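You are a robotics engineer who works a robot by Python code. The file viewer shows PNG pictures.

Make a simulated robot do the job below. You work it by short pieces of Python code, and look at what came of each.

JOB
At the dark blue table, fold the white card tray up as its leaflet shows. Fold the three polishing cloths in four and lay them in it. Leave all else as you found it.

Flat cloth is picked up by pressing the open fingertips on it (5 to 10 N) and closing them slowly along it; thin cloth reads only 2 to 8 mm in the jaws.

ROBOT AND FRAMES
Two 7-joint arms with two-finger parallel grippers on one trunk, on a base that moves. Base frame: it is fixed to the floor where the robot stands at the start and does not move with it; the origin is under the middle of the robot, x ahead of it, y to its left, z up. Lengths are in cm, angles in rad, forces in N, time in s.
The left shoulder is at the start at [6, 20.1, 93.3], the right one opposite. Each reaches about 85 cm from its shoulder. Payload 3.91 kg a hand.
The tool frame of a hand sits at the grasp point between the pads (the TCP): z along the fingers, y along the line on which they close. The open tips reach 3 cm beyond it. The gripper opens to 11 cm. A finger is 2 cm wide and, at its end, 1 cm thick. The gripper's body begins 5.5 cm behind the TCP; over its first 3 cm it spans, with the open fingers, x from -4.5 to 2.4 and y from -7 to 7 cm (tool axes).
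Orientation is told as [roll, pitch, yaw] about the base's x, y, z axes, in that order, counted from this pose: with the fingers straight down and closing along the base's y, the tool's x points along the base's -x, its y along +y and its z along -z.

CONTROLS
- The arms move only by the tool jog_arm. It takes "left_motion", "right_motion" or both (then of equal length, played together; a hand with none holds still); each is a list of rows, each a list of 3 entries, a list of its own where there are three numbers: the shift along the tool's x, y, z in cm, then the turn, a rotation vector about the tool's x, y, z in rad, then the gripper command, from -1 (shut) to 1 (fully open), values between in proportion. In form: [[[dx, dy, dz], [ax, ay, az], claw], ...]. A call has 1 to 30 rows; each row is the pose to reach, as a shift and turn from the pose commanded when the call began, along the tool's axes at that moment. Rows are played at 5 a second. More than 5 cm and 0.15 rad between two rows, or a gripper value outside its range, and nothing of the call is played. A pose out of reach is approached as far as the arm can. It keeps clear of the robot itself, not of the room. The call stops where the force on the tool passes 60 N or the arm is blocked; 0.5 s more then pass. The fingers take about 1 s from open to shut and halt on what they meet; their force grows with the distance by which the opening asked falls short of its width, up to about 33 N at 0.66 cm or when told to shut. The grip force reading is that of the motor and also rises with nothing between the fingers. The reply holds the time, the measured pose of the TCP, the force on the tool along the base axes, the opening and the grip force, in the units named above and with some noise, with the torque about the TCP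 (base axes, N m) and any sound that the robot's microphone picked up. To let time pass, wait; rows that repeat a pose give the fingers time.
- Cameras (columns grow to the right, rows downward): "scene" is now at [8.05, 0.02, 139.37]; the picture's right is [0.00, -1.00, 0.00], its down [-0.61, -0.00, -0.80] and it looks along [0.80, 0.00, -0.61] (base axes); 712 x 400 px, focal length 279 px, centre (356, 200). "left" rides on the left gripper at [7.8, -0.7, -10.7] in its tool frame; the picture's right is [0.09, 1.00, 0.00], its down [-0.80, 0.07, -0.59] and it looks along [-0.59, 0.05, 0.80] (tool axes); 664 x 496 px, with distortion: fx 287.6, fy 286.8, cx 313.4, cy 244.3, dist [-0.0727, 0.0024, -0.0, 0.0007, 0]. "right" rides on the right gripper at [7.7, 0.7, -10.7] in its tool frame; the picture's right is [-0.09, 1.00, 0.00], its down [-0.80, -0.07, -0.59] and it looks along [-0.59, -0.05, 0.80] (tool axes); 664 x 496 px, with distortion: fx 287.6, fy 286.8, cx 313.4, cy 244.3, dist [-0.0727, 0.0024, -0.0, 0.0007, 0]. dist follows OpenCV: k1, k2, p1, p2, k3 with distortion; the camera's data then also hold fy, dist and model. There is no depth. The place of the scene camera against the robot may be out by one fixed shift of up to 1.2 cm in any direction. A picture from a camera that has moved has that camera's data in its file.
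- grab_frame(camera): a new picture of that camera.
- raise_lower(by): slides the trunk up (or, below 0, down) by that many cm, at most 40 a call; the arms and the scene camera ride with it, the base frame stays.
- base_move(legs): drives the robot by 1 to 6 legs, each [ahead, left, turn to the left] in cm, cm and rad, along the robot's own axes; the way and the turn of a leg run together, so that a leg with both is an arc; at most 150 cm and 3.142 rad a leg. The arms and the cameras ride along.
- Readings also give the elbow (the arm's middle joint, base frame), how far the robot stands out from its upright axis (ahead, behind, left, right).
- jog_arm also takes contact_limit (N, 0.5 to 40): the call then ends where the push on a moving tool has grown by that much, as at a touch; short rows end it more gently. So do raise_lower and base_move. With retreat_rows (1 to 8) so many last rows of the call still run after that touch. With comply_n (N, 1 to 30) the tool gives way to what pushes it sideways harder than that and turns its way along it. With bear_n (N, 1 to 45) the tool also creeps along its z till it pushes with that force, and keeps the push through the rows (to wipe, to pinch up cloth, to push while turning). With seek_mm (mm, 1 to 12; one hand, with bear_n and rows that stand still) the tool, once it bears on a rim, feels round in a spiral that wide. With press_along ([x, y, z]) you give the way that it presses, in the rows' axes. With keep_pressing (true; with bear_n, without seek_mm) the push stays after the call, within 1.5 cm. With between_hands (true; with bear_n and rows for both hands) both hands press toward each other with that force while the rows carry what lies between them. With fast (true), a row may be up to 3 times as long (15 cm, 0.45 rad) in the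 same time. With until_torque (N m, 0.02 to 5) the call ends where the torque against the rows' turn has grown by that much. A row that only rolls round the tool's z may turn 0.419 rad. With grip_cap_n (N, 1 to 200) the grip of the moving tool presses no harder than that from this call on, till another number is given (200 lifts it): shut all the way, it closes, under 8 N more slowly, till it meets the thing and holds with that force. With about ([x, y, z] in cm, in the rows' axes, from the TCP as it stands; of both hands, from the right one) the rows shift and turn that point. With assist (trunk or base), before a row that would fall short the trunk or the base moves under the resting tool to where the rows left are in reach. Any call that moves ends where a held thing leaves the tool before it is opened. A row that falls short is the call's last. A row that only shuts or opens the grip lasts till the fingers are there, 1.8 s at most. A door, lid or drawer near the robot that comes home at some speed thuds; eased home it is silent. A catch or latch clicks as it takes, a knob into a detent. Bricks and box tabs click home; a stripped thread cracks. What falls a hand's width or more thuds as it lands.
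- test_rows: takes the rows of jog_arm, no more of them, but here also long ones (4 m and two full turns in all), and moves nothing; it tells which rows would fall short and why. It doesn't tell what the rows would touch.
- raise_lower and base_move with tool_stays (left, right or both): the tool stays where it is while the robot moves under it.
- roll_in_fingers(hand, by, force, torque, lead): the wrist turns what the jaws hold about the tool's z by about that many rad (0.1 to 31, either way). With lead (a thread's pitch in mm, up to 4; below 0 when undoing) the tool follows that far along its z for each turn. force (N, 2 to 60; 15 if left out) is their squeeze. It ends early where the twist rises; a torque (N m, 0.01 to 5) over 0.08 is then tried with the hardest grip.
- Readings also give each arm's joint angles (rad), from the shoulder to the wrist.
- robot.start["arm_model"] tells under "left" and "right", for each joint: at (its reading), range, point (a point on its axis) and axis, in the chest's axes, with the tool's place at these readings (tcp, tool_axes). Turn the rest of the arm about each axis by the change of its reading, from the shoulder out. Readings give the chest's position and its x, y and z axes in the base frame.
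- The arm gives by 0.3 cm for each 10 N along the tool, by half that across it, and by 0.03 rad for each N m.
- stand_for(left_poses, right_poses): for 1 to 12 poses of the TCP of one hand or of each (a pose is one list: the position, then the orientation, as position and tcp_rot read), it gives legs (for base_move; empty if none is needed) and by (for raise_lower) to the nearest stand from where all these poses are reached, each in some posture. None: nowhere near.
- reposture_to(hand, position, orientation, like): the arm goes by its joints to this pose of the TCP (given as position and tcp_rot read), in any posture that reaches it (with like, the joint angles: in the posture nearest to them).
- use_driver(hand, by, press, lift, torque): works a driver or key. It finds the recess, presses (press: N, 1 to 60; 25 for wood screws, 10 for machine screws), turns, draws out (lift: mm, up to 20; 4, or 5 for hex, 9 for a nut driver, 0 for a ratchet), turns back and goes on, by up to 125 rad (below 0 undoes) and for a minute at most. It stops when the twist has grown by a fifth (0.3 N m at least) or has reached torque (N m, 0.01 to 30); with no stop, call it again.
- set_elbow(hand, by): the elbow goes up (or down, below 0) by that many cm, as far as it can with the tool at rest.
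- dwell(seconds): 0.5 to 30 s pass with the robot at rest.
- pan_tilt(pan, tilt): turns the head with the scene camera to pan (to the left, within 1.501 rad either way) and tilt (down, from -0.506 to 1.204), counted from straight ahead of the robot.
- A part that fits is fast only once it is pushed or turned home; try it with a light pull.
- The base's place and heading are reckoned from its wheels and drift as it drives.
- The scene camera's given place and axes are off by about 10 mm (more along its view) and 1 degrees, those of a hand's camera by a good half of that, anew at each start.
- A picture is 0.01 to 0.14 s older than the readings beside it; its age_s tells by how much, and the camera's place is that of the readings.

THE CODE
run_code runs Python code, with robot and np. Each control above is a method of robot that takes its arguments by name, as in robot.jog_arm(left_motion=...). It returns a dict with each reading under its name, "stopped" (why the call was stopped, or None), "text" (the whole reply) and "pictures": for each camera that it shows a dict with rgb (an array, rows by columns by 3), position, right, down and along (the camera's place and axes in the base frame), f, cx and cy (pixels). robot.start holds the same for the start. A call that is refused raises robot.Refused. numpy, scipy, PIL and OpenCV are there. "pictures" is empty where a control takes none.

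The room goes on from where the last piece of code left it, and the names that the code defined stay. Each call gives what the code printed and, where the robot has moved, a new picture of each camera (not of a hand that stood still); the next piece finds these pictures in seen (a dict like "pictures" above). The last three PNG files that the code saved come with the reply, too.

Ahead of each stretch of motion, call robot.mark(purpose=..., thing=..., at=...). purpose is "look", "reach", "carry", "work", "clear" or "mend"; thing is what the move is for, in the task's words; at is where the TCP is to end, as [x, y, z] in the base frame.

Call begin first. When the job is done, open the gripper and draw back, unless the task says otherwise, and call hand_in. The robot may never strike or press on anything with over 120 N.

Request:
begin()

```text
The code runs in /workdir/runs/start0.
t: 0.0
left_position: [45.81, 21.08, 97.76]
left_tcp_rot: [0.002, -0.002, -0.002]
left_wrist_force: [0.0, 0.0, 0.0]
left_wrist_torque: [0.0, 0.0, 0.0]
left_finger_gap: 11.0
left_finger_force: 0.0
left_joint angles: [-0.19, 0.309, 0.003, 1.534, -0.354, 1.377, 0.274]
left_elbow: [16.1, 29.4, 124.2]
right_position: [35.83, -11.78, 100.3]
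right_tcp_rot: [0.0, 0.002, -0.002]
right_wrist_force: [0.0, 0.0, 0.0]
right_wrist_torque: [0.0, 0.0, 0.0]
right_finger_gap: 11.0
right_finger_force: 0.0
right_joint angles: [-0.429, 0.148, 0.112, 1.765, -0.319, 1.424, 0.62]
right_elbow: [10.5, -29.7, 125.5]
trunk travel left (down, up): [-37.7, 21.3]
robot x, y, heading: [-0.01, -0.02, -0.003]
stands out: [50.0, 29.0, 36.0, 37.0]
chest position: [0.14, 0.01, 93.32]
chest axes: [[1.0, 0.0, -0.0015], [0.0, 1.0, -0.0001], [0.0015, 0.0001, 1.0]]
head pan, tilt: [0.0, 0.649]
at 0 s; pictures: scene, right, left
```

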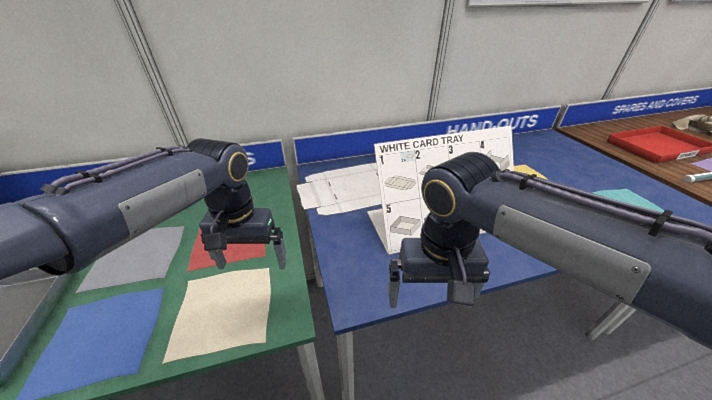

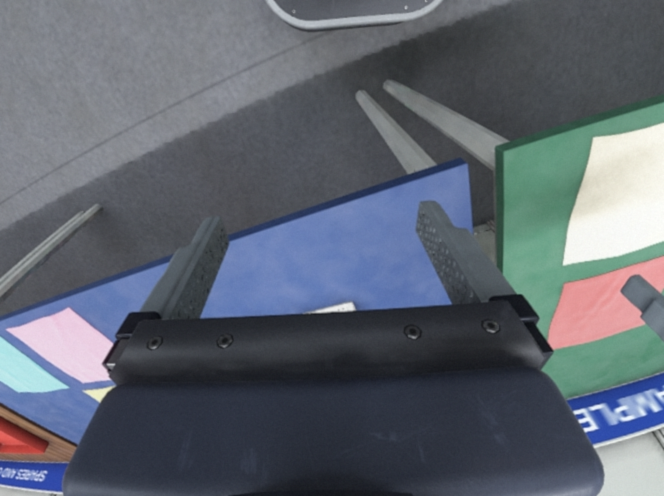

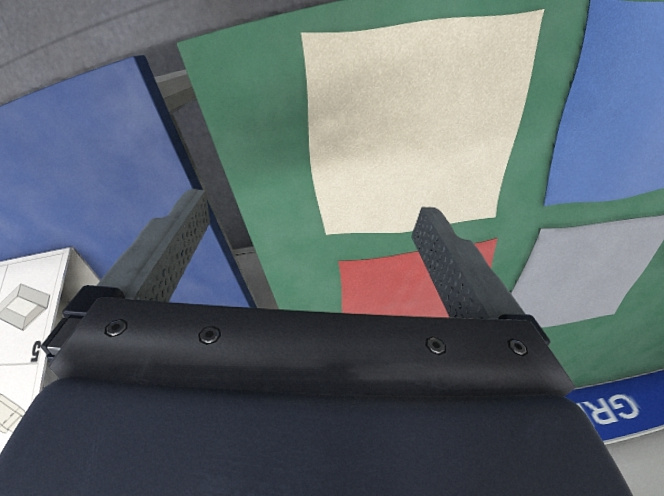

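```python
from PIL import Image
import cv2, json
s=robot.start
print(s.keys())
print({k:v for k,v in s.items() if k not in('pictures','text')})
for k,p in s['pictures'].items():
    print(k,{a:b for a,b in p.items() if a!='rgb'})
im=Image.fromarray(s['pictures']['scene']['rgb'])
im.crop((280,100,712,340)).resize((1728,960),Image.LANCZOS).save('a.png')
print([m for m in dir(robot) if not m.startswith('_')])
```

```text
dict_keys(['stopped', 'text', 't', 'left_position', 'left_tcp_rot', 'left_wrist_force', 'left_wrist_torque', 'left_finger_gap', 'left_finger_force', 'left_joint angles', 'left_elbow', 'right_position', 'right_tcp_rot', 'right_wrist_force', 'right_wrist_torque', 'right_finger_gap', 'right_finger_force', 'right_joint angles', 'right_elbow', 'trunk travel left (down, up)', 'robot x, y, heading', 'stands out', 'chest position', 'chest axes', 'head pan, tilt', 'pictures', 'arm_model'])
{'stopped': None, 't': 0.0, 'left_position': [45.81, 21.08, 97.76], 'left_tcp_rot': [0.002, -0.002, -0.002], 'left_wrist_force': [0.0, 0.0, 0.0], 'left_wrist_torque': [0.0, 0.0, 0.0], 'left_finger_gap': 11.0, 'left_finger_force': 0.0, 'left_joint angles': [-0.19, 0.309, 0.003, 1.534, -0.354, 1.377, 0.274], 'left_elbow': [16.1, 29.4, 124.2], 'right_position': [35.83, -11.78, 100.3], 'right_tcp_rot': [0.0, 0.002, -0.002], 'right_wrist_force': [0.0, 0.0, 0.0], 'right_wrist_torque': [0.0, 0.0, 0.0], 'right_finger_gap': 11.0, 'right_finger_force': 0.0, 'right_joint angles': [-0.429, 0.148, 0.112, 1.765, -0.319, 1.424, 0.62], 'right_elbow': [10.5, -29.7, 125.5], 'trunk travel left (down, up)': [-37.7, 21.3], 'robot x, y, heading': [-0.01, -0.02, -0.003], 'stands out': [50.0, 29.0, 36.0, 37.0], 'chest position': [0.14, 0.01, 93.32], 'chest axes': [[1.0, 0.0, -0.0015], [0.0, 1.0, -0.0001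], [0.0015, 0.0001, 1.0]], 'head pan, tilt': [0.0, 0.649], 'arm_model': {'left': {'at': [-0.18989, 0.30927, 0.00401, 1.5338, -0.35343, 1.37776, 0.27349], 'range': [[-2.25147, 2.25147], [-1.46608, 2.05949], [-2.56563, 2.56563], [0.03491, 2.6529], [-2.86234, 2.86234], [-2.00713, 2.00713], [-3.00197, 3.00197]], 'point': [[5.88, 14.61, -15.09], [5.86, 20.13, 0.03], [8.88, 22.89, 9.31], [15.92, 29.34, 30.96], [25.36, 26.68, 29.09], [45.41, 21.02, 25.11], [45.45, 21.03, 18.11]], 'axis': [[-0.0014, 0.3428, 0.9394], [0.1893, 0.9225, -0.3363], [-0.2975, -0.2725, -0.915], [0.193, 0.9214, -0.3372], [-0.9454, 0.2667, 0.1875], [0.272, 0.9623, 0.003], [-0.005, -0.0017, 1.0]], 'slides': [False, False, False, False, False, False, False], 'tcp': [45.52, 21.05, 4.61], 'tool_axes': [[-1.0, 0.0021, -0.005], [0.0021, 1.0, 0.0017], [0.005, 0.0017, -1.0]]}, 'right': {'at': [-0.42848, 0.148, 0.11083, 1.7647, -0.3187, 1.42419, 0.61924], 'range': [[-2.25147, 2.25147], [-1.46608, 2.05949], [-2.56563, 2.56563], [0.03491, 2.6529], [-2.86234, 2.86234], [-2.00713, 2.00713], [-3.00197, 3.00197]], 'point': [[5.88, -14.63, -15.09], [5.86, -20.15, 0.03], [7.21, -23.01, 9.66], [10.35, -29.68, 32.15], [18.4, -23.96, 30.69], [35.52, -11.8, 27.61], [35.52, -11.81, 20.61]], 'axis': [[0.0014, 0.343, -0.9393], [-0.416, 0.8544, 0.3114], [0.1328, -0.2817, 0.9503], [-0.513, 0.8008, 0.3091], [0.8066, 0.5729, -0.1456], [-0.5792, 0.8152, -0.001], [0.001, -0.0005, -1.0]], 'slides': [False, False, False, False, False, False, False], 'tcp': [35.54, -11.81, 7.11], 'tool_axes': [[-1.0, 0.0015, -0.001], [0.0015, 1.0, -0.0005], [0.001, -0.0005, -1.0]]}}}
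scene {'position': array([8.0500e+00, 2.0000e-02, 1.3937e+02]), 'right': array([ 7.e-04, -1.e+00,  1.e-04]), 'down': array([-6.056e-01, -5.000e-04, -7.958e-01]), 'along': array([ 7.958e-01,  4.000e-04, -6.056e-01]), 'f': 279.4, 'cx': 356.0, 'cy': 200.0, 'age_s': 0.047}
right {'position': array([ 28.12, -11.1 , 110.99]), 'right': array([8.800e-02, 9.961e-01, 4.000e-04]), 'down': array([ 0.8025, -0.0712,  0.5924]), 'along': array([ 0.5901, -0.0517, -0.8057]), 'f': 287.6, 'cx': 313.4, 'cy': 244.3, 'fy': 286.8, 'dist': array([-0.0727,  0.0024, -0.    ,  0.0007,  0.    ]), 'model': 'radial', 'age_s': 0.051}
left {'position': array([ 38.09,  20.34, 108.5 ]), 'right': array([-0.0873,  0.9962,  0.0026]), 'down': array([0.8003, 0.0686, 0.5958]), 'along': array([ 0.5933,  0.0541, -0.8032]), 'f': 287.6, 'cx': 313.4, 'cy': 244.3, 'fy': 286.8, 'dist': array([-0.0727,  0.0024, -0.    ,  0.0007,  0.    ]), 'model': 'radial', 'age_s': 0.037}
['Refused', 'start']
at 0 s; pictures: a.png
```

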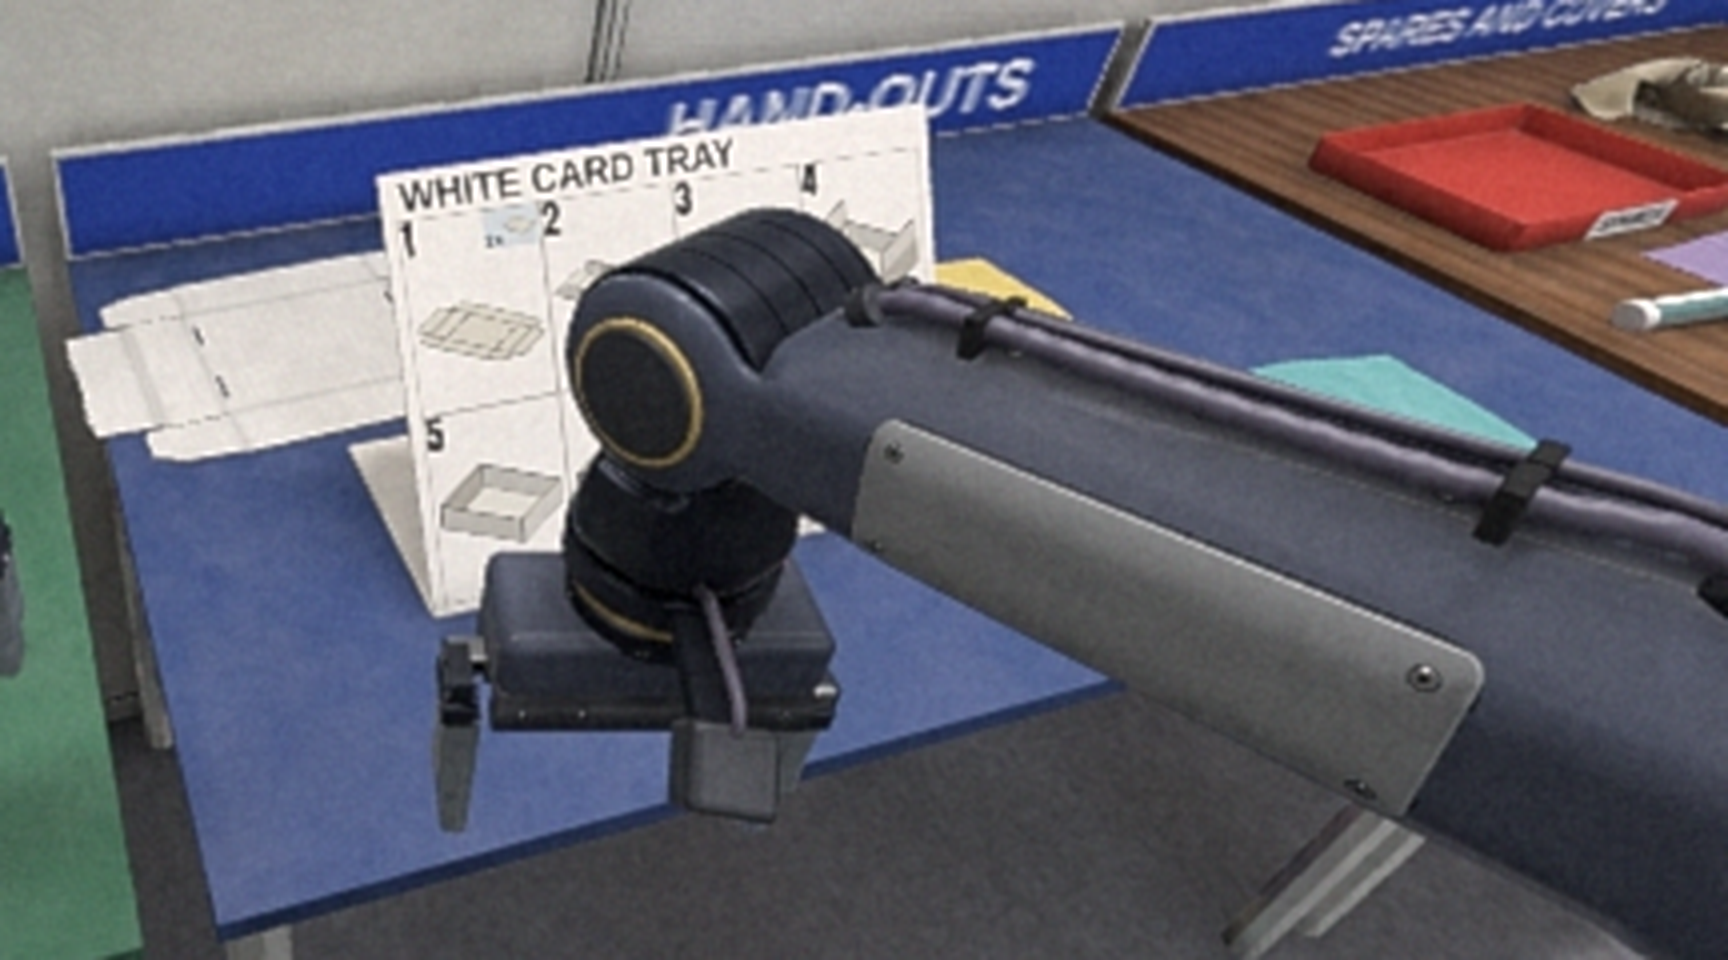

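```python
from scipy.spatial.transform import Rotation as Rot
np.set_printoptions(precision=3,suppress=True,linewidth=160)
def ray(p,u,v):
    x=(u-p['cx'])/p['f']; y=(v-p['cy'])/p.get('fy',p['f'])
    if 'dist' in p:
        K=np.array([[p['f'],0,p['cx']],[0,p['fy'],p['cy']],[0,0,1]])
        x,y=cv2.undistortPointsIter(np.array([[[u,v]]],float),K,np.array(p['dist'],float),None,None,(3,50,1e-9))[0,0]
    d=np.array(p['right'])*x+np.array(p['down'])*y+np.array(p['along'])
    return np.array(p['position'],float),d/np.linalg.norm(d)
def onz(p,u,v,z):
    o,d=ray(p,u,v); return o+d*(z-o[2])/d[2]
def proj(p,X):
    X=np.atleast_2d(np.array(X,float))-np.array(p['position'])
    x=X@p['right']/(X@p['along']); y=X@p['down']/(X@p['along'])
    if 'dist' in p:
        k1,k2,p1,p2,k3=p['dist']; r2=x*x+y*y; s_=1+k1*r2+k2*r2*r2+k3*r2**3
        x,y=x*s_+2*p1*x*y+p2*(r2+2*x*x), y*s_+p1*(r2+2*y*y)+2*p2*x*y
    return np.stack([x*p['f']+p['cx'],y*p.get('fy',p['f'])+p['cy']],1)
def tri(*obs):
    A=np.zeros((3,3));b=np.zeros(3);rs=[]
    for p,u,v in obs:
        o,d=ray(p,u,v);M=np.eye(3)-np.outer(d,d);A+=M;b+=M@o;rs.append((o,M))
    X=np.linalg.solve(A,b)
    return X,[round(float(np.linalg.norm(M@(X-o))),2) for o,M in rs]
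P0=robot.start['pictures']
S,L,R_=P0['scene'],P0['left'],P0['right']
print(tri((S,269.5,268),(L,326,234)))
print(tri((S,266,342),(L,303,32),(R_,593,138)))
print(tri((S,163,362),(L,544,10)))
print(tri((S,335,331),(L,135,56),(R_,467,164)))
print(tri((S,315,336),(L,180,43),(R_,503,151)))
print(tri((S,189,281),(L,495,217)))
```

```text
(array([59.026, 24.096, 77.077]), [0.39, 0.39])
(array([37.755, 19.392, 79.763]), [0.86, 0.2, 0.99])
(array([33.247, 39.445, 79.008]), [0.29, 0.29])
(array([40.171,  4.895, 79.826]), [0.91, 0.05, 0.92])
(array([39.078,  9.043, 79.563]), [0.78, 0.05, 0.82])
(array([54.226, 44.749, 77.592]), [0.49, 0.49])
at 0 s; pictures: none, as the robot has not moved
```

```python
zt=78.5
def c(u,v): return (280+u/4,100+v/4)
for n,(u,v) in dict(FL=c(218,925),BL=c(70,262),BR=c(1100,118),F2=c(1120,682),lfL=c(435,615),lbL=c(350,447),blank1=c(68,342),blank2=c(93,435),blank3=c(155,458),blank4=c(103,307),yel=c(980,260),teal1=c(1388,355),teal2=c(1250,370)).items():
    print(n,onz(S,u,v,zt))
for n,(u,v) in dict(FL=(467,164),F2=(5,320),pink1=(68,308),pink2=(8,329),leaf=(353,302)).items():
    print(n,onz(R_,u,v,zt))
for n,(u,v) in dict(FL=(135,56),leaf=(70,248)).items():
    print(n,onz(L,u,v,zt))
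Image.fromarray(P0['right']['rgb']).resize((1328,992),Image.LANCZOS).save('a.png')
```

```text
FL [39.824  4.813 78.5  ]
BL [112.48   25.195  78.5  ]
BR [ 150.793 -107.02    78.5  ]
F2 [ 56.628 -55.078  78.5  ]
lfL [62.557 -9.36  78.5  ]
lbL [81.426 -3.864 78.5  ]
blank1 [97.262 22.843 78.5  ]
blank2 [83.03  18.283 78.5  ]
blank3 [79.963 12.6   78.5  ]
blank4 [103.527  20.366  78.5  ]
yel [112.99  -72.709  78.5  ]
teal1 [  95.181 -102.889   78.5  ]
teal2 [ 92.73  -88.139  78.5  ]
FL [41.686  6.05  78.5  ]
F2 [ 65.277 -76.538  78.5  ]
pink1 [ 62.306 -58.812  78.5  ]
pink2 [ 68.091 -78.235  78.5  ]
leaf [64.324 -7.709 78.5  ]
FL [40.252  4.234 78.5  ]
leaf [ 63.779 -11.304  78.5  ]
at 0 s; pictures: a.png
```

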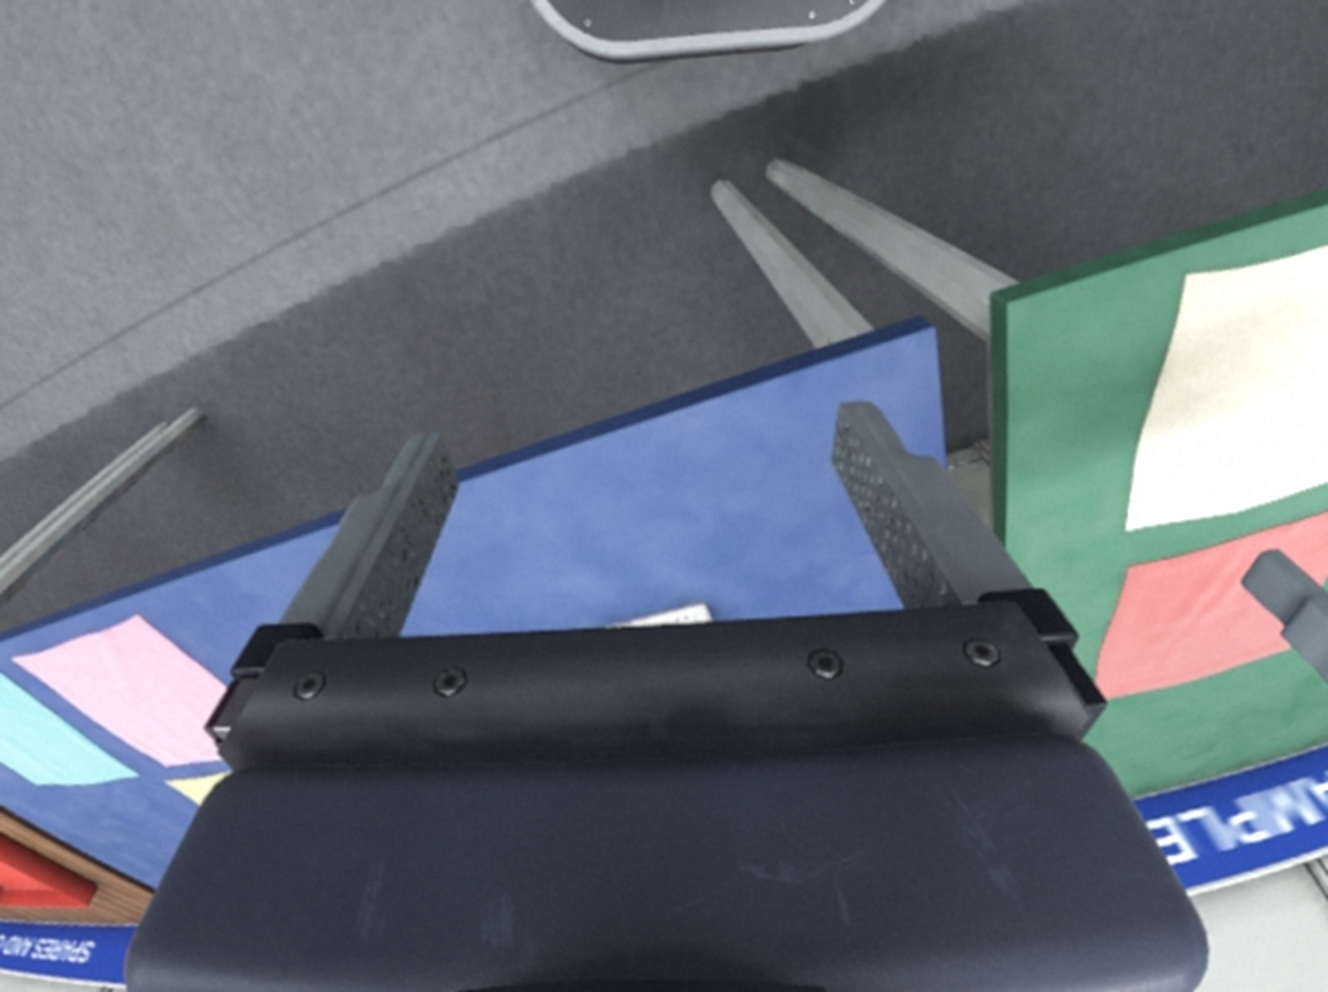

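```python
from scipy.spatial.transform import Slerp
R0=np.diag([-1.,1,-1])
def RPY(r): return Rot.from_euler('xyz',r).as_matrix()@R0
def toRPY(R): return Rot.from_matrix(R@R0.T).as_euler('xyz')
last=robot.start
grip={'left':1.0,'right':1.0}
def upd(r):
    global last
    if 'left_position' in r or 'right_position' in r:
        last={**last,**{k:v for k,v in r.items()}}
    return r
def cur(h): return np.array(last[h+'_position'],float),RPY(last[h+'_tcp_rot'])
def torows(p0,Rs,poses):
    return [[[round(float(a),4) for a in Rs.T@(p-p0)],[round(float(a),5) for a in Rot.from_matrix(Rs.T@R).as_rotvec()],float(np.clip(g,-1,1))] for p,R,g in poses]
def dense(start,wps,rnd=0.0):
    pts=[start]+list(wps);P=[];Q=[];G=[]
    for a,b in zip(pts[:-1],pts[1:]):
        w=Rot.from_matrix(a[1].T@b[1]).as_rotvec()
        n=max(2,int(max(np.linalg.norm(np.array(b[0])-a[0])/0.1,np.linalg.norm(w)/0.003)))
        t=np.arange(n)/n
        P+=list(np.array(a[0])+np.outer(t,np.array(b[0])-a[0]));G+=list(a[2]+t*(b[2]-a[2]))
        Q+=list((Rot.from_matrix(a[1])*Rot.from_rotvec(np.outer(t,w))).as_quat())
    P.append(np.array(pts[-1][0],float));Q.append(Rot.from_matrix(pts[-1][1]).as_quat());G.append(pts[-1][2])
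    P=np.array(P);Q=np.array(Q);G=np.array(G)
    for i in range(1,len(Q)):
        if Q[i]@Q[i-1]<0:Q[i]*=-1
    k=min(int(rnd/0.1),len(P)-2)
    if k>0:
        def sm(A):
            E=np.concatenate([2*A[0]-A[k:0:-1],A,2*A[-1]-A[-2:-k-2:-1]])
            return np.stack([np.convolve(E[:,j],np.ones(2*k+1)/(2*k+1),'valid') for j in range(A.shape[1])],1)
        P=sm(P);Q=sm(Q)
    return P,Q,G
def sample(D,n,ease=0.5):
    P,Q,G=D;t=np.arange(1,n+1)/n
    s_=(1-ease)*t+ease*(1-np.cos(np.pi*t))/2
    out=[]
    for x in s_*(len(P)-1):
        i=min(int(x),len(P)-2);f=x-i
        out.append((P[i]*(1-f)+P[i+1]*f,Rot.from_quat(Q[i]*(1-f)+Q[i+1]*f).as_matrix(),G[i]*(1-f)+G[i+1]*f))
    return out
def show(r,hs=('left','right')):
    print('t',r.get('t'),'stopped:',r.get('stopped'))
    for h in hs:
        if h+'_position' in r: print(' ',h,'T',toT(r[h+'_position']),'rpyT',toRPY(RT().T@RPY(r[h+'_tcp_rot'])),'F',RT().T@np.array(r[h+'_wrist_force']),'gap',r[h+'_finger_gap'],r[h+'_finger_force'],'q',r[h+'_joint angles'])
    known=('t:','left_','right_','trunk travel','robot x','stands out','chest','head pan')
    for l in r['text'].split('\n'):
        if not l.startswith(known): print('  >',l)
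TO=np.array([40.2,4.8,0]);TA=0.273
def RT(): return Rot.from_euler('z',TA).as_matrix()
def toT(p): return (np.array(p,float)-TO)@RT()
def toW(p): return np.array(p,float)@RT().T+TO
def curT(h):
    p,R=cur(h);return toT(p),RT().T@R
def mk(purpose,thing,at): robot.mark(purpose=purpose,thing=thing,at=[round(float(a),1) for a in toW(at)])
def build(left=None,right=None,v=3.5,rnd=0,n=None,ease=0.5,st=None):
    # waypoints (pT, RT, grip) in the table frame
    D={};S0={}
    for h,w in (('left',left),('right',right)):
        if w is None: continue
        S0[h]=st[h] if st and h in st else curT(h)
        D[h]=dense((S0[h][0],S0[h][1],grip[h]),[(np.array(a,float),b,g) for a,b,g in w],rnd)
    if n is None: n=max(2,int(np.ceil(max(len(d[0]) for d in D.values())*0.1/v*(1+0.57*ease)/1.285)))
    return {h+'_motion':torows(*S0[h],sample(D[h],n,ease)) for h in D}
def go(left=None,right=None,v=3.5,rnd=0,n=None,ease=0.5,st=None,test=False,**kw):
    m=build(left,right,v,rnd,n,ease,st)
    if test:
        print(robot.test_rows(**{k:x[:30] for k,x in m.items()})['text']);return
    r=upd(robot.jog_arm(**m,**kw))
    for h,w in (('left',left),('right',right)):
        if w is not None: grip[h]=w[-1][2]
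    show(r,[h for h,w in (('left',left),('right',right)) if w is not None])
    return r
def baseT():
    x,y,a=last['robot x, y, heading'];return toT([x,y,0])[:2],a-TA
def drive_leg(uv,ang=0):
    b,a=baseT();d=np.array(uv)-b;da=ang-a
    am=a+da/2;k=1 if abs(da)<1e-4 else (da/2)/np.sin(da/2)
    return [float(k*(np.cos(am)*d[0]+np.sin(am)*d[1])),float(k*(-np.sin(am)*d[0]+np.cos(am)*d[1])),float(da)]
print(baseT(),drive_leg([-36,-28]))
p=toT([33,-36,103])
mk('look','leaflet of the white card tray',p)
go(right=[(p,curT('right')[1],1)])
```

```text
(array([-40.02,   6.2 ]), -0.276) [8.714496985611037, -33.42778422087796, 0.276]
t 2.7 stopped: None
  right T [-18.04  -37.318 103.03 ] rpyT [ 0.     0.004 -0.275] F [0.247 0.139 0.2  ] gap 11.0 0.0 q [-0.094, -0.122, -0.229, 1.681, -0.375, 1.538, -0.126]
  > right joints allow a turn about the tool's z of: [3.142, -2.967]
at 3 s; pictures: scene, right
```

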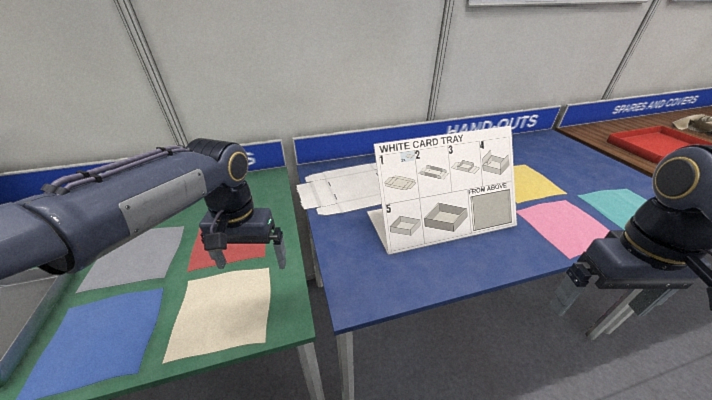

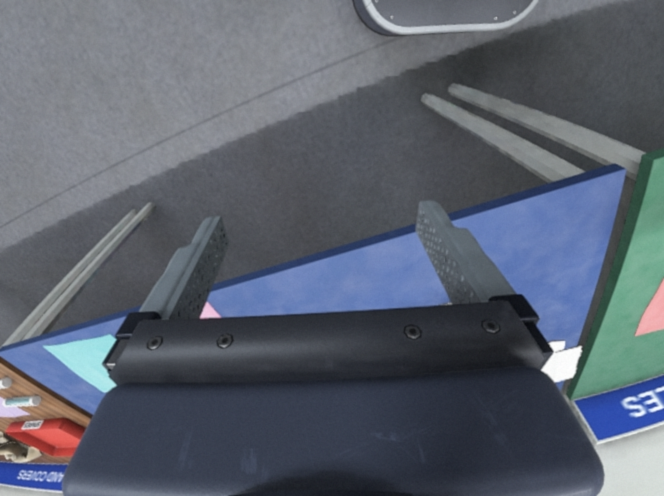

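```python
def grab(cam,n=1):
    ps=[robot.grab_frame(camera=cam)['pictures'][cam] for i in range(n)]
    p=dict(ps[-1]);p['rgb']=np.mean([q['rgb'] for q in ps],0).round().astype(np.uint8)
    for k in('position','right','down','along'): p[k]=np.mean([q[k] for q in ps],0)
    return p
def crop(p,box,k,name='a.png'):
    Image.fromarray(p['rgb']).crop(box).resize((int((box[2]-box[0])*k),int((box[3]-box[1])*k)),Image.BICUBIC).save(name)
def ortho(p,u0,u1,v0,v1,z,s=10,name='b.png',grid=5):
    # top view in table frame: up = +u, left = +v
    us=np.arange(u1,u0,-1/s);vs=np.arange(v1,v0,-1/s)
    U,V=np.meshgrid(us,vs,indexing='ij')
    X=toW(np.stack([U.ravel(),V.ravel(),np.full(U.size,z)],1))
    q=proj(p,X).astype(np.float32)
    bad=((X-p['position'])@p['along']<=0.35*np.linalg.norm(X-p['position'],axis=1));q[bad]=-10
    im=cv2.remap(p['rgb'],q[:,0].reshape(U.shape),q[:,1].reshape(U.shape),cv2.INTER_CUBIC)
    im=np.ascontiguousarray(im)
    if grid:
        ov=im.copy()
        for a in np.arange(np.ceil(u0/grid)*grid,u1,grid):
            y=int(round((u1-a)*s));cv2.line(ov,(0,y),(im.shape[1],y),(255,0,0),1)
        for a in np.arange(np.ceil(v0/grid)*grid,v1,grid):
            x=int(round((v1-a)*s));cv2.line(ov,(x,0),(x,im.shape[0]),(255,0,0),1)
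        im=cv2.addWeighted(im,0.78,ov,0.22,0)
        for a in np.arange(np.ceil(u0/grid)*grid,u1,grid): cv2.putText(im,'%g'%a,(2,int((u1-a)*s)-2),0,0.45,(255,60,0),1)
        for a in np.arange(np.ceil(v0/grid)*grid,v1,grid): cv2.putText(im,'%g'%a,(int((v1-a)*s)+2,12),0,0.45,(255,60,0),1)
    if name: Image.fromarray(im).save(name)
    return im
S1=grab('scene',8)
crop(S1,(360,115,530,265),8)
ortho(S1,-10,80,-145,15,78.5,9,grid=10);
```

```text
at 3 s; pictures: a.png, b.png
```

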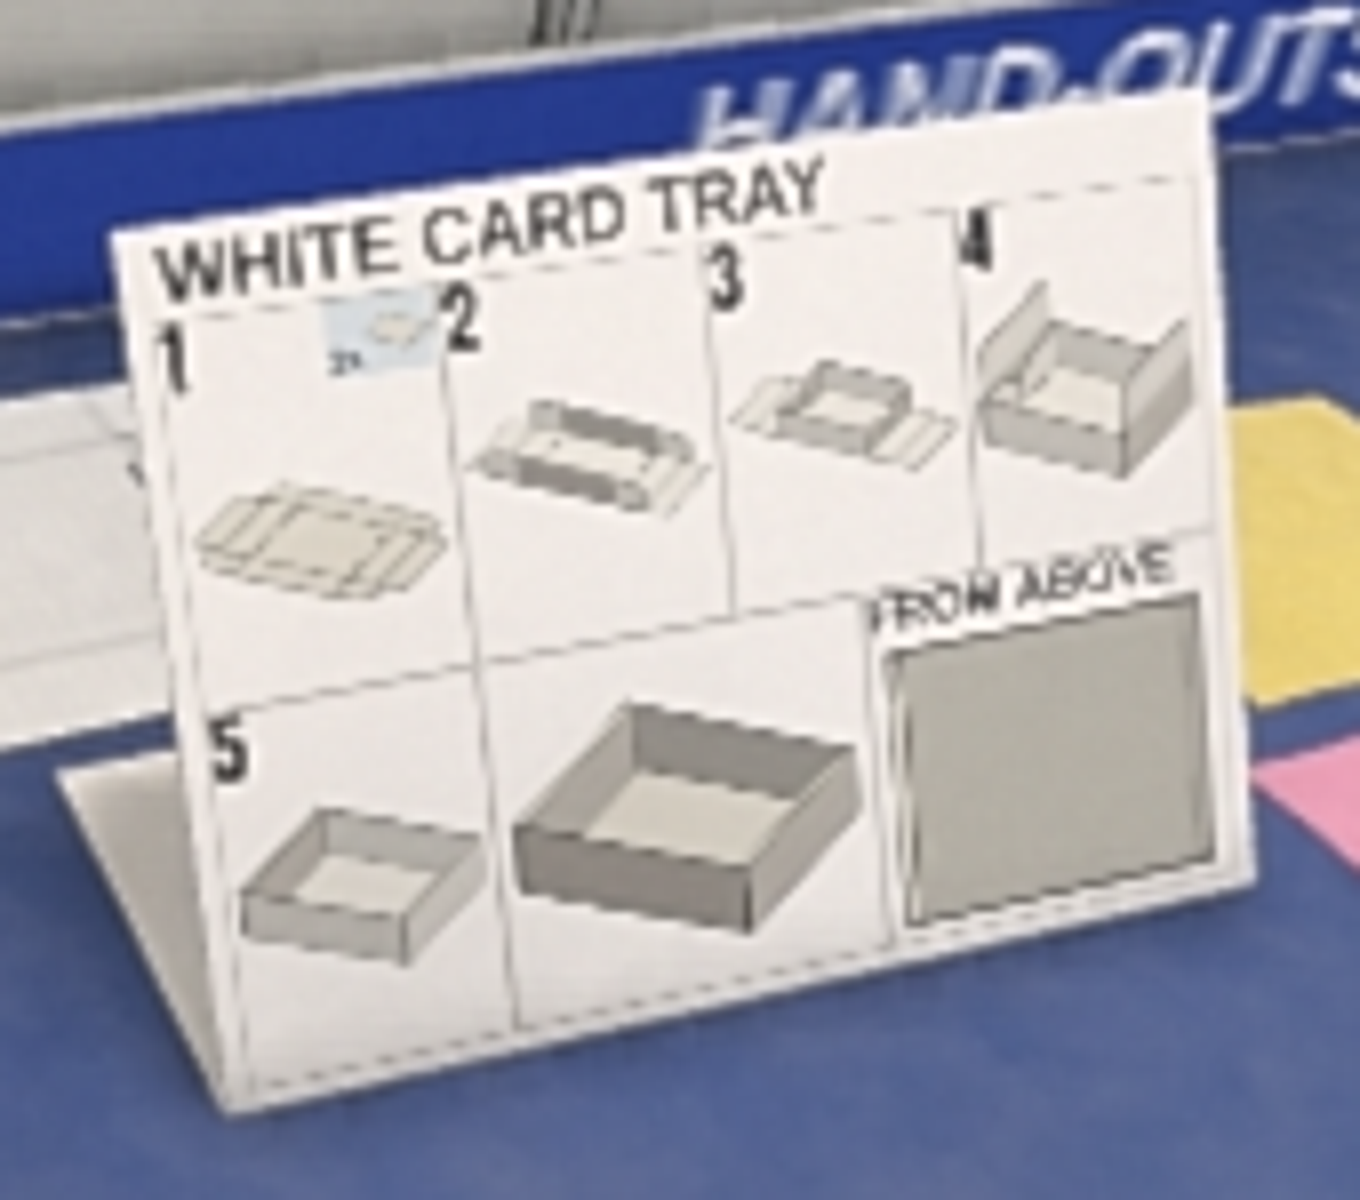

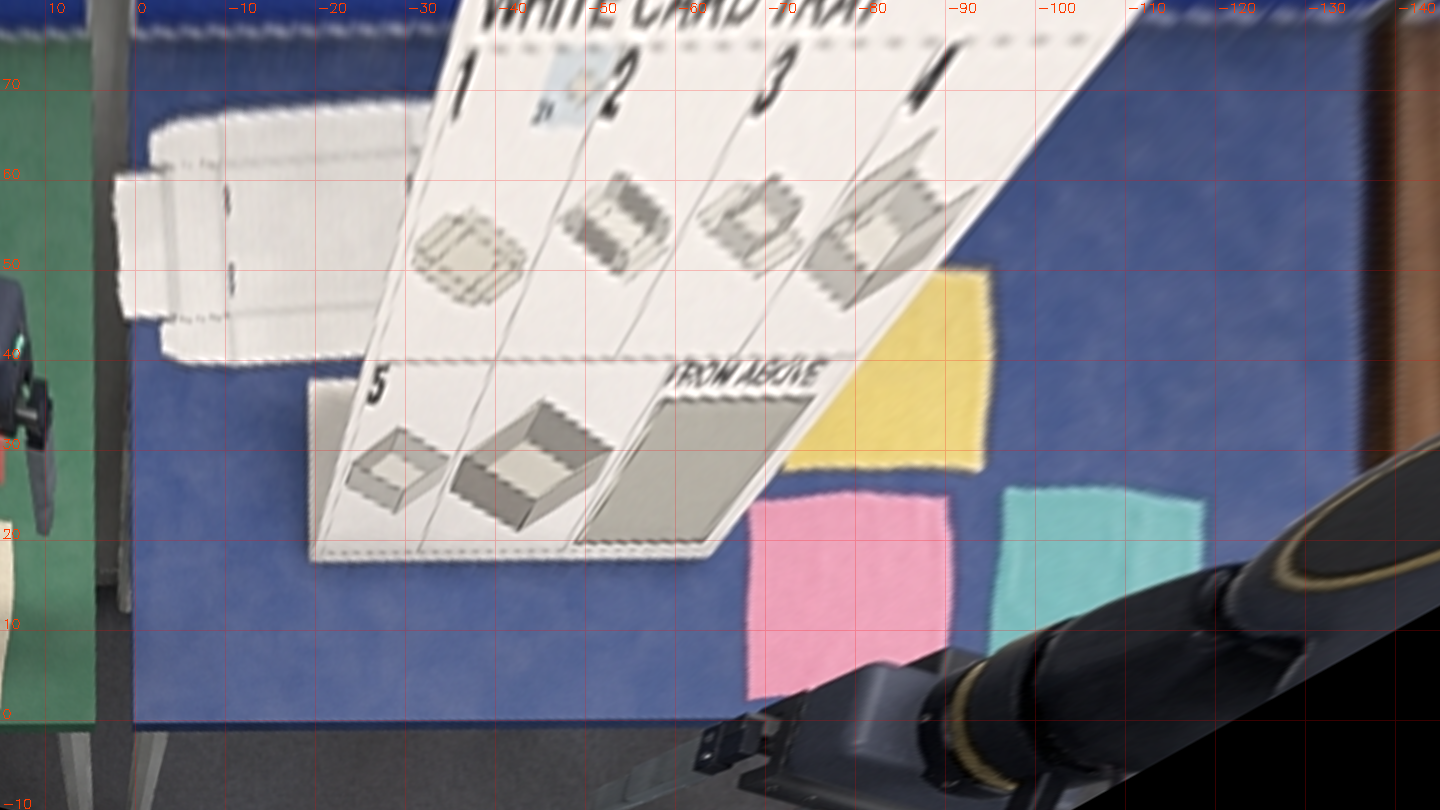

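```python
R1=seen['right']
def onv(p,a,b,v):
    o,d=ray(p,a,b);o=toT(o);d=d@RT();return o+d*(v-o[1])/d[1]
def onT(p,a,b,z): return toT(onz(p,a,b,z))
print('leaf TL',onv(S1,360+108/8-.5,115+232/8-.5,-19.3),'TR',onv(S1,360+1208/8-.5,115+88/8-.5,-63.5))
print('legs',toT(tri((R_,359,92),(R1,424,95))[0]),toT(tri((R_,386,82),(R1,451,86))[0]),toT(tri((R_,99,206),(R1,151,204))[0]))
print('base',tri((R_,305,29),(R1,385,33)),tri((R_,415,22),(R1,505,30)))
for z in (15,25,35): print(z,[onz(R_,a,b,z)[:2] for a,b in((267,0),(305,29),(415,22),(442,0))],[onz(R1,a,b,z)[:2] for a,b in((352,0),(385,33),(505,30),(537,0))])
print('FLcorner',toT(tri((R_,467,164),(R1,625,168),(L,135,56))[0]),toT(tri((R_,503,151),(R1,645,157),(L,180,43))[0]))
crop(S1,(292,160,392,225),14)
```

```text
leaf TL [ 33.994 -19.3   105.429] TR [ 33.803 -63.5   105.746]
legs [ 4.051 -2.397 -0.568] [3.954 7.169 0.417] [   6.133 -127.485   -3.029]
base (array([ 24.541, -13.248,   8.048]), [0.11, 0.11]) (array([25.436, 13.401, 27.661]), [0.32, 0.32])
15 [array([ 17.212, -22.453]), array([ 24.887, -13.115]), array([25.392, 17.08 ]), array([20.552, 24.042])] [array([ 15.928, -23.894]), array([ 24.479, -14.687]), array([25.11 , 20.617]), array([17.495, 28.726])]
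25 [array([ 18.348, -21.27 ]), array([ 25.224, -12.905]), array([25.676, 14.145]), array([21.34 , 20.381])] [array([ 16.866, -25.051]), array([ 24.551, -16.777]), array([25.118, 14.951]), array([18.274, 22.239])]
35 [array([ 19.485, -20.088]), array([ 25.56 , -12.695]), array([25.961, 11.209]), array([22.129, 16.72 ])] [array([ 17.804, -26.209]), array([ 24.623, -18.867]), array([25.126,  9.284]), array([19.054, 15.751])]
FLcorner [ 0.466  0.104 80.215] [ 0.506  4.194 79.416]
at 3 s; pictures: a.png
```

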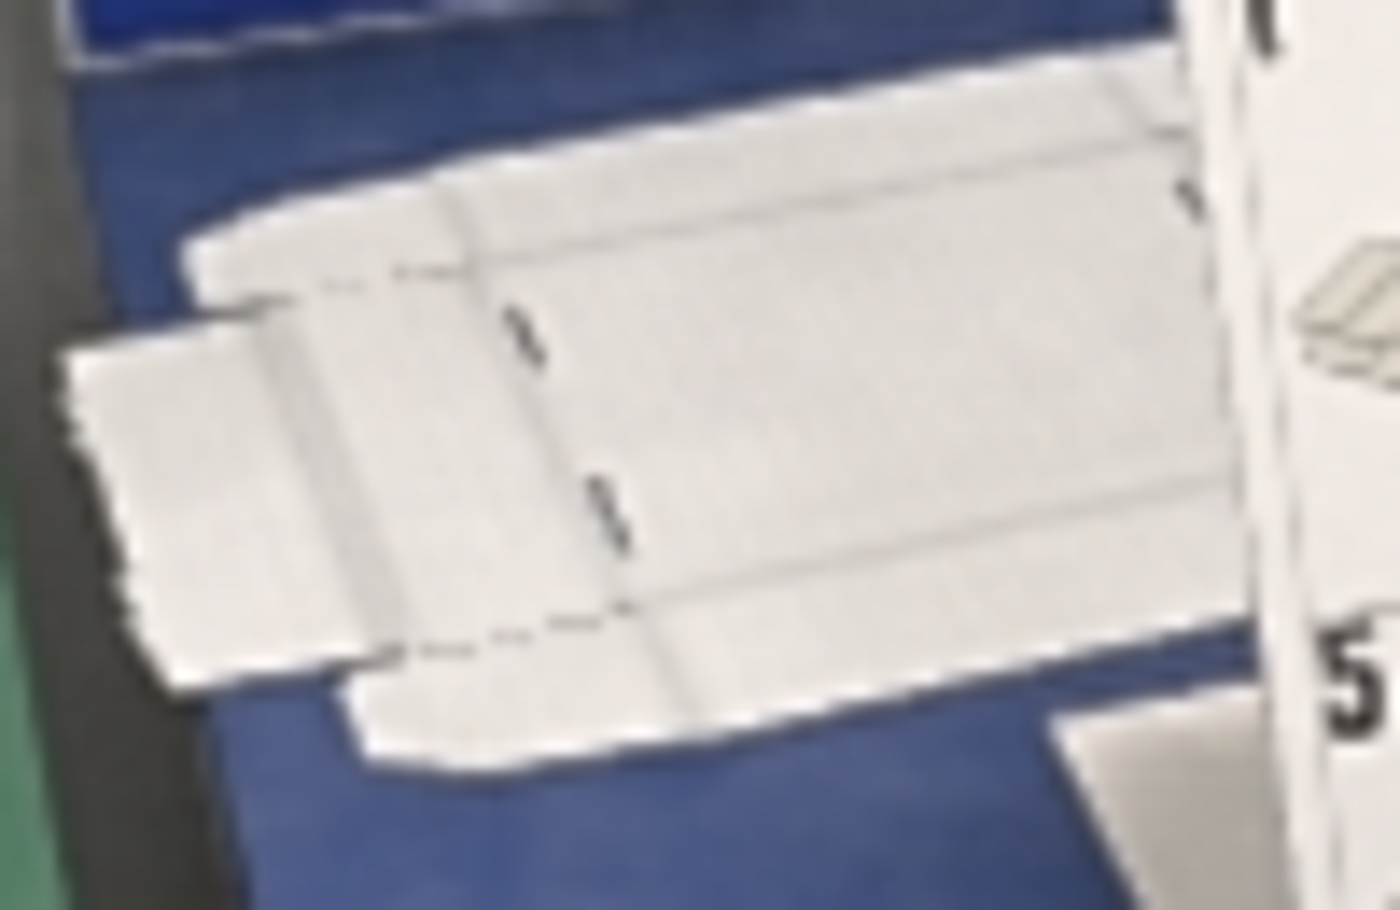

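```python
mk('reach','white card tray blank',[24,-10,108])
r=upd(robot.raise_lower(by=10));show(r)
r=upd(robot.base_move(legs=[drive_leg([-23,-31])]));show(r);print(baseT(),r['stands out'])
```

```text
t 4.5 stopped: None
  left T [  9.792  14.165 107.66 ] rpyT [ 0.002  0.    -0.275] F [0.316 0.015 0.2  ] gap 11.0 0.0 q [-0.188, 0.311, 0.003, 1.536, -0.353, 1.375, 0.272]
  right T [-17.981 -37.366 113.   ] rpyT [ 0.     0.004 -0.275] F [ 0.112 -0.343 -0.4  ] gap 11.0 0.0 q [-0.099, -0.122, -0.234, 1.681, -0.375, 1.536, -0.126]
t 7.3 stopped: None
  left T [ 22.776  -9.929 107.74 ] rpyT [0.002 0.    0.005] F [-0.096  0.027 -0.1  ] gap 11.0 0.2 q [-0.188, 0.311, 0.003, 1.534, -0.353, 1.377, 0.274]
  right T [ 10.358 -67.077 113.06 ] rpyT [0.    0.003 0.006] F [ 0.289 -0.081 -0.1  ] gap 11.0 0.0 q [-0.101, -0.122, -0.234, 1.679, -0.375, 1.538, -0.126]
(array([-22.692, -31.124]), 0.008000000000000007) [50.0, 29.0, 36.0, 43.0]
at 7 s; pictures: scene, right, left
```

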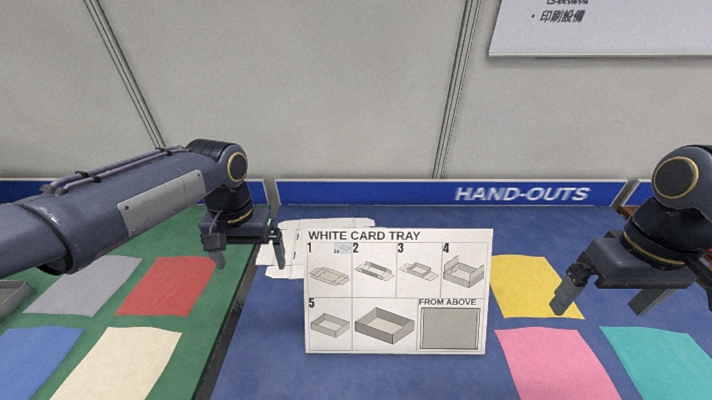

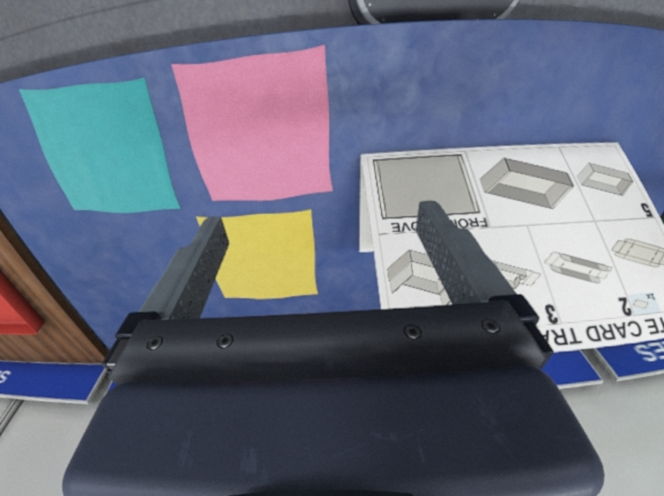

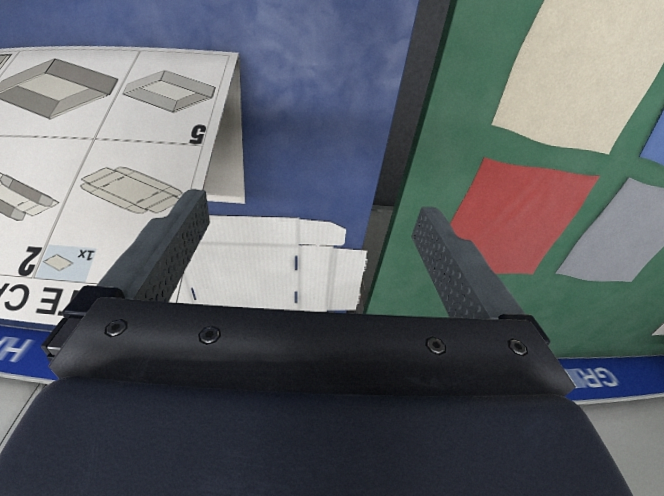

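```python
S2=grab('scene',6);L2=grab('left',6);R2=grab('right',6)
crop(L2,(150,140,480,330),4.5,'a.png')
crop(S2,(240,205,510,365),5.5,'b.png')
Image.fromarray(L2['rgb']).crop((0,40,250,310)).rotate(180).resize((1250,1350),Image.BICUBIC).save('c.png')
```

```text
at 7 s; pictures: a.png, b.png, c.png
```

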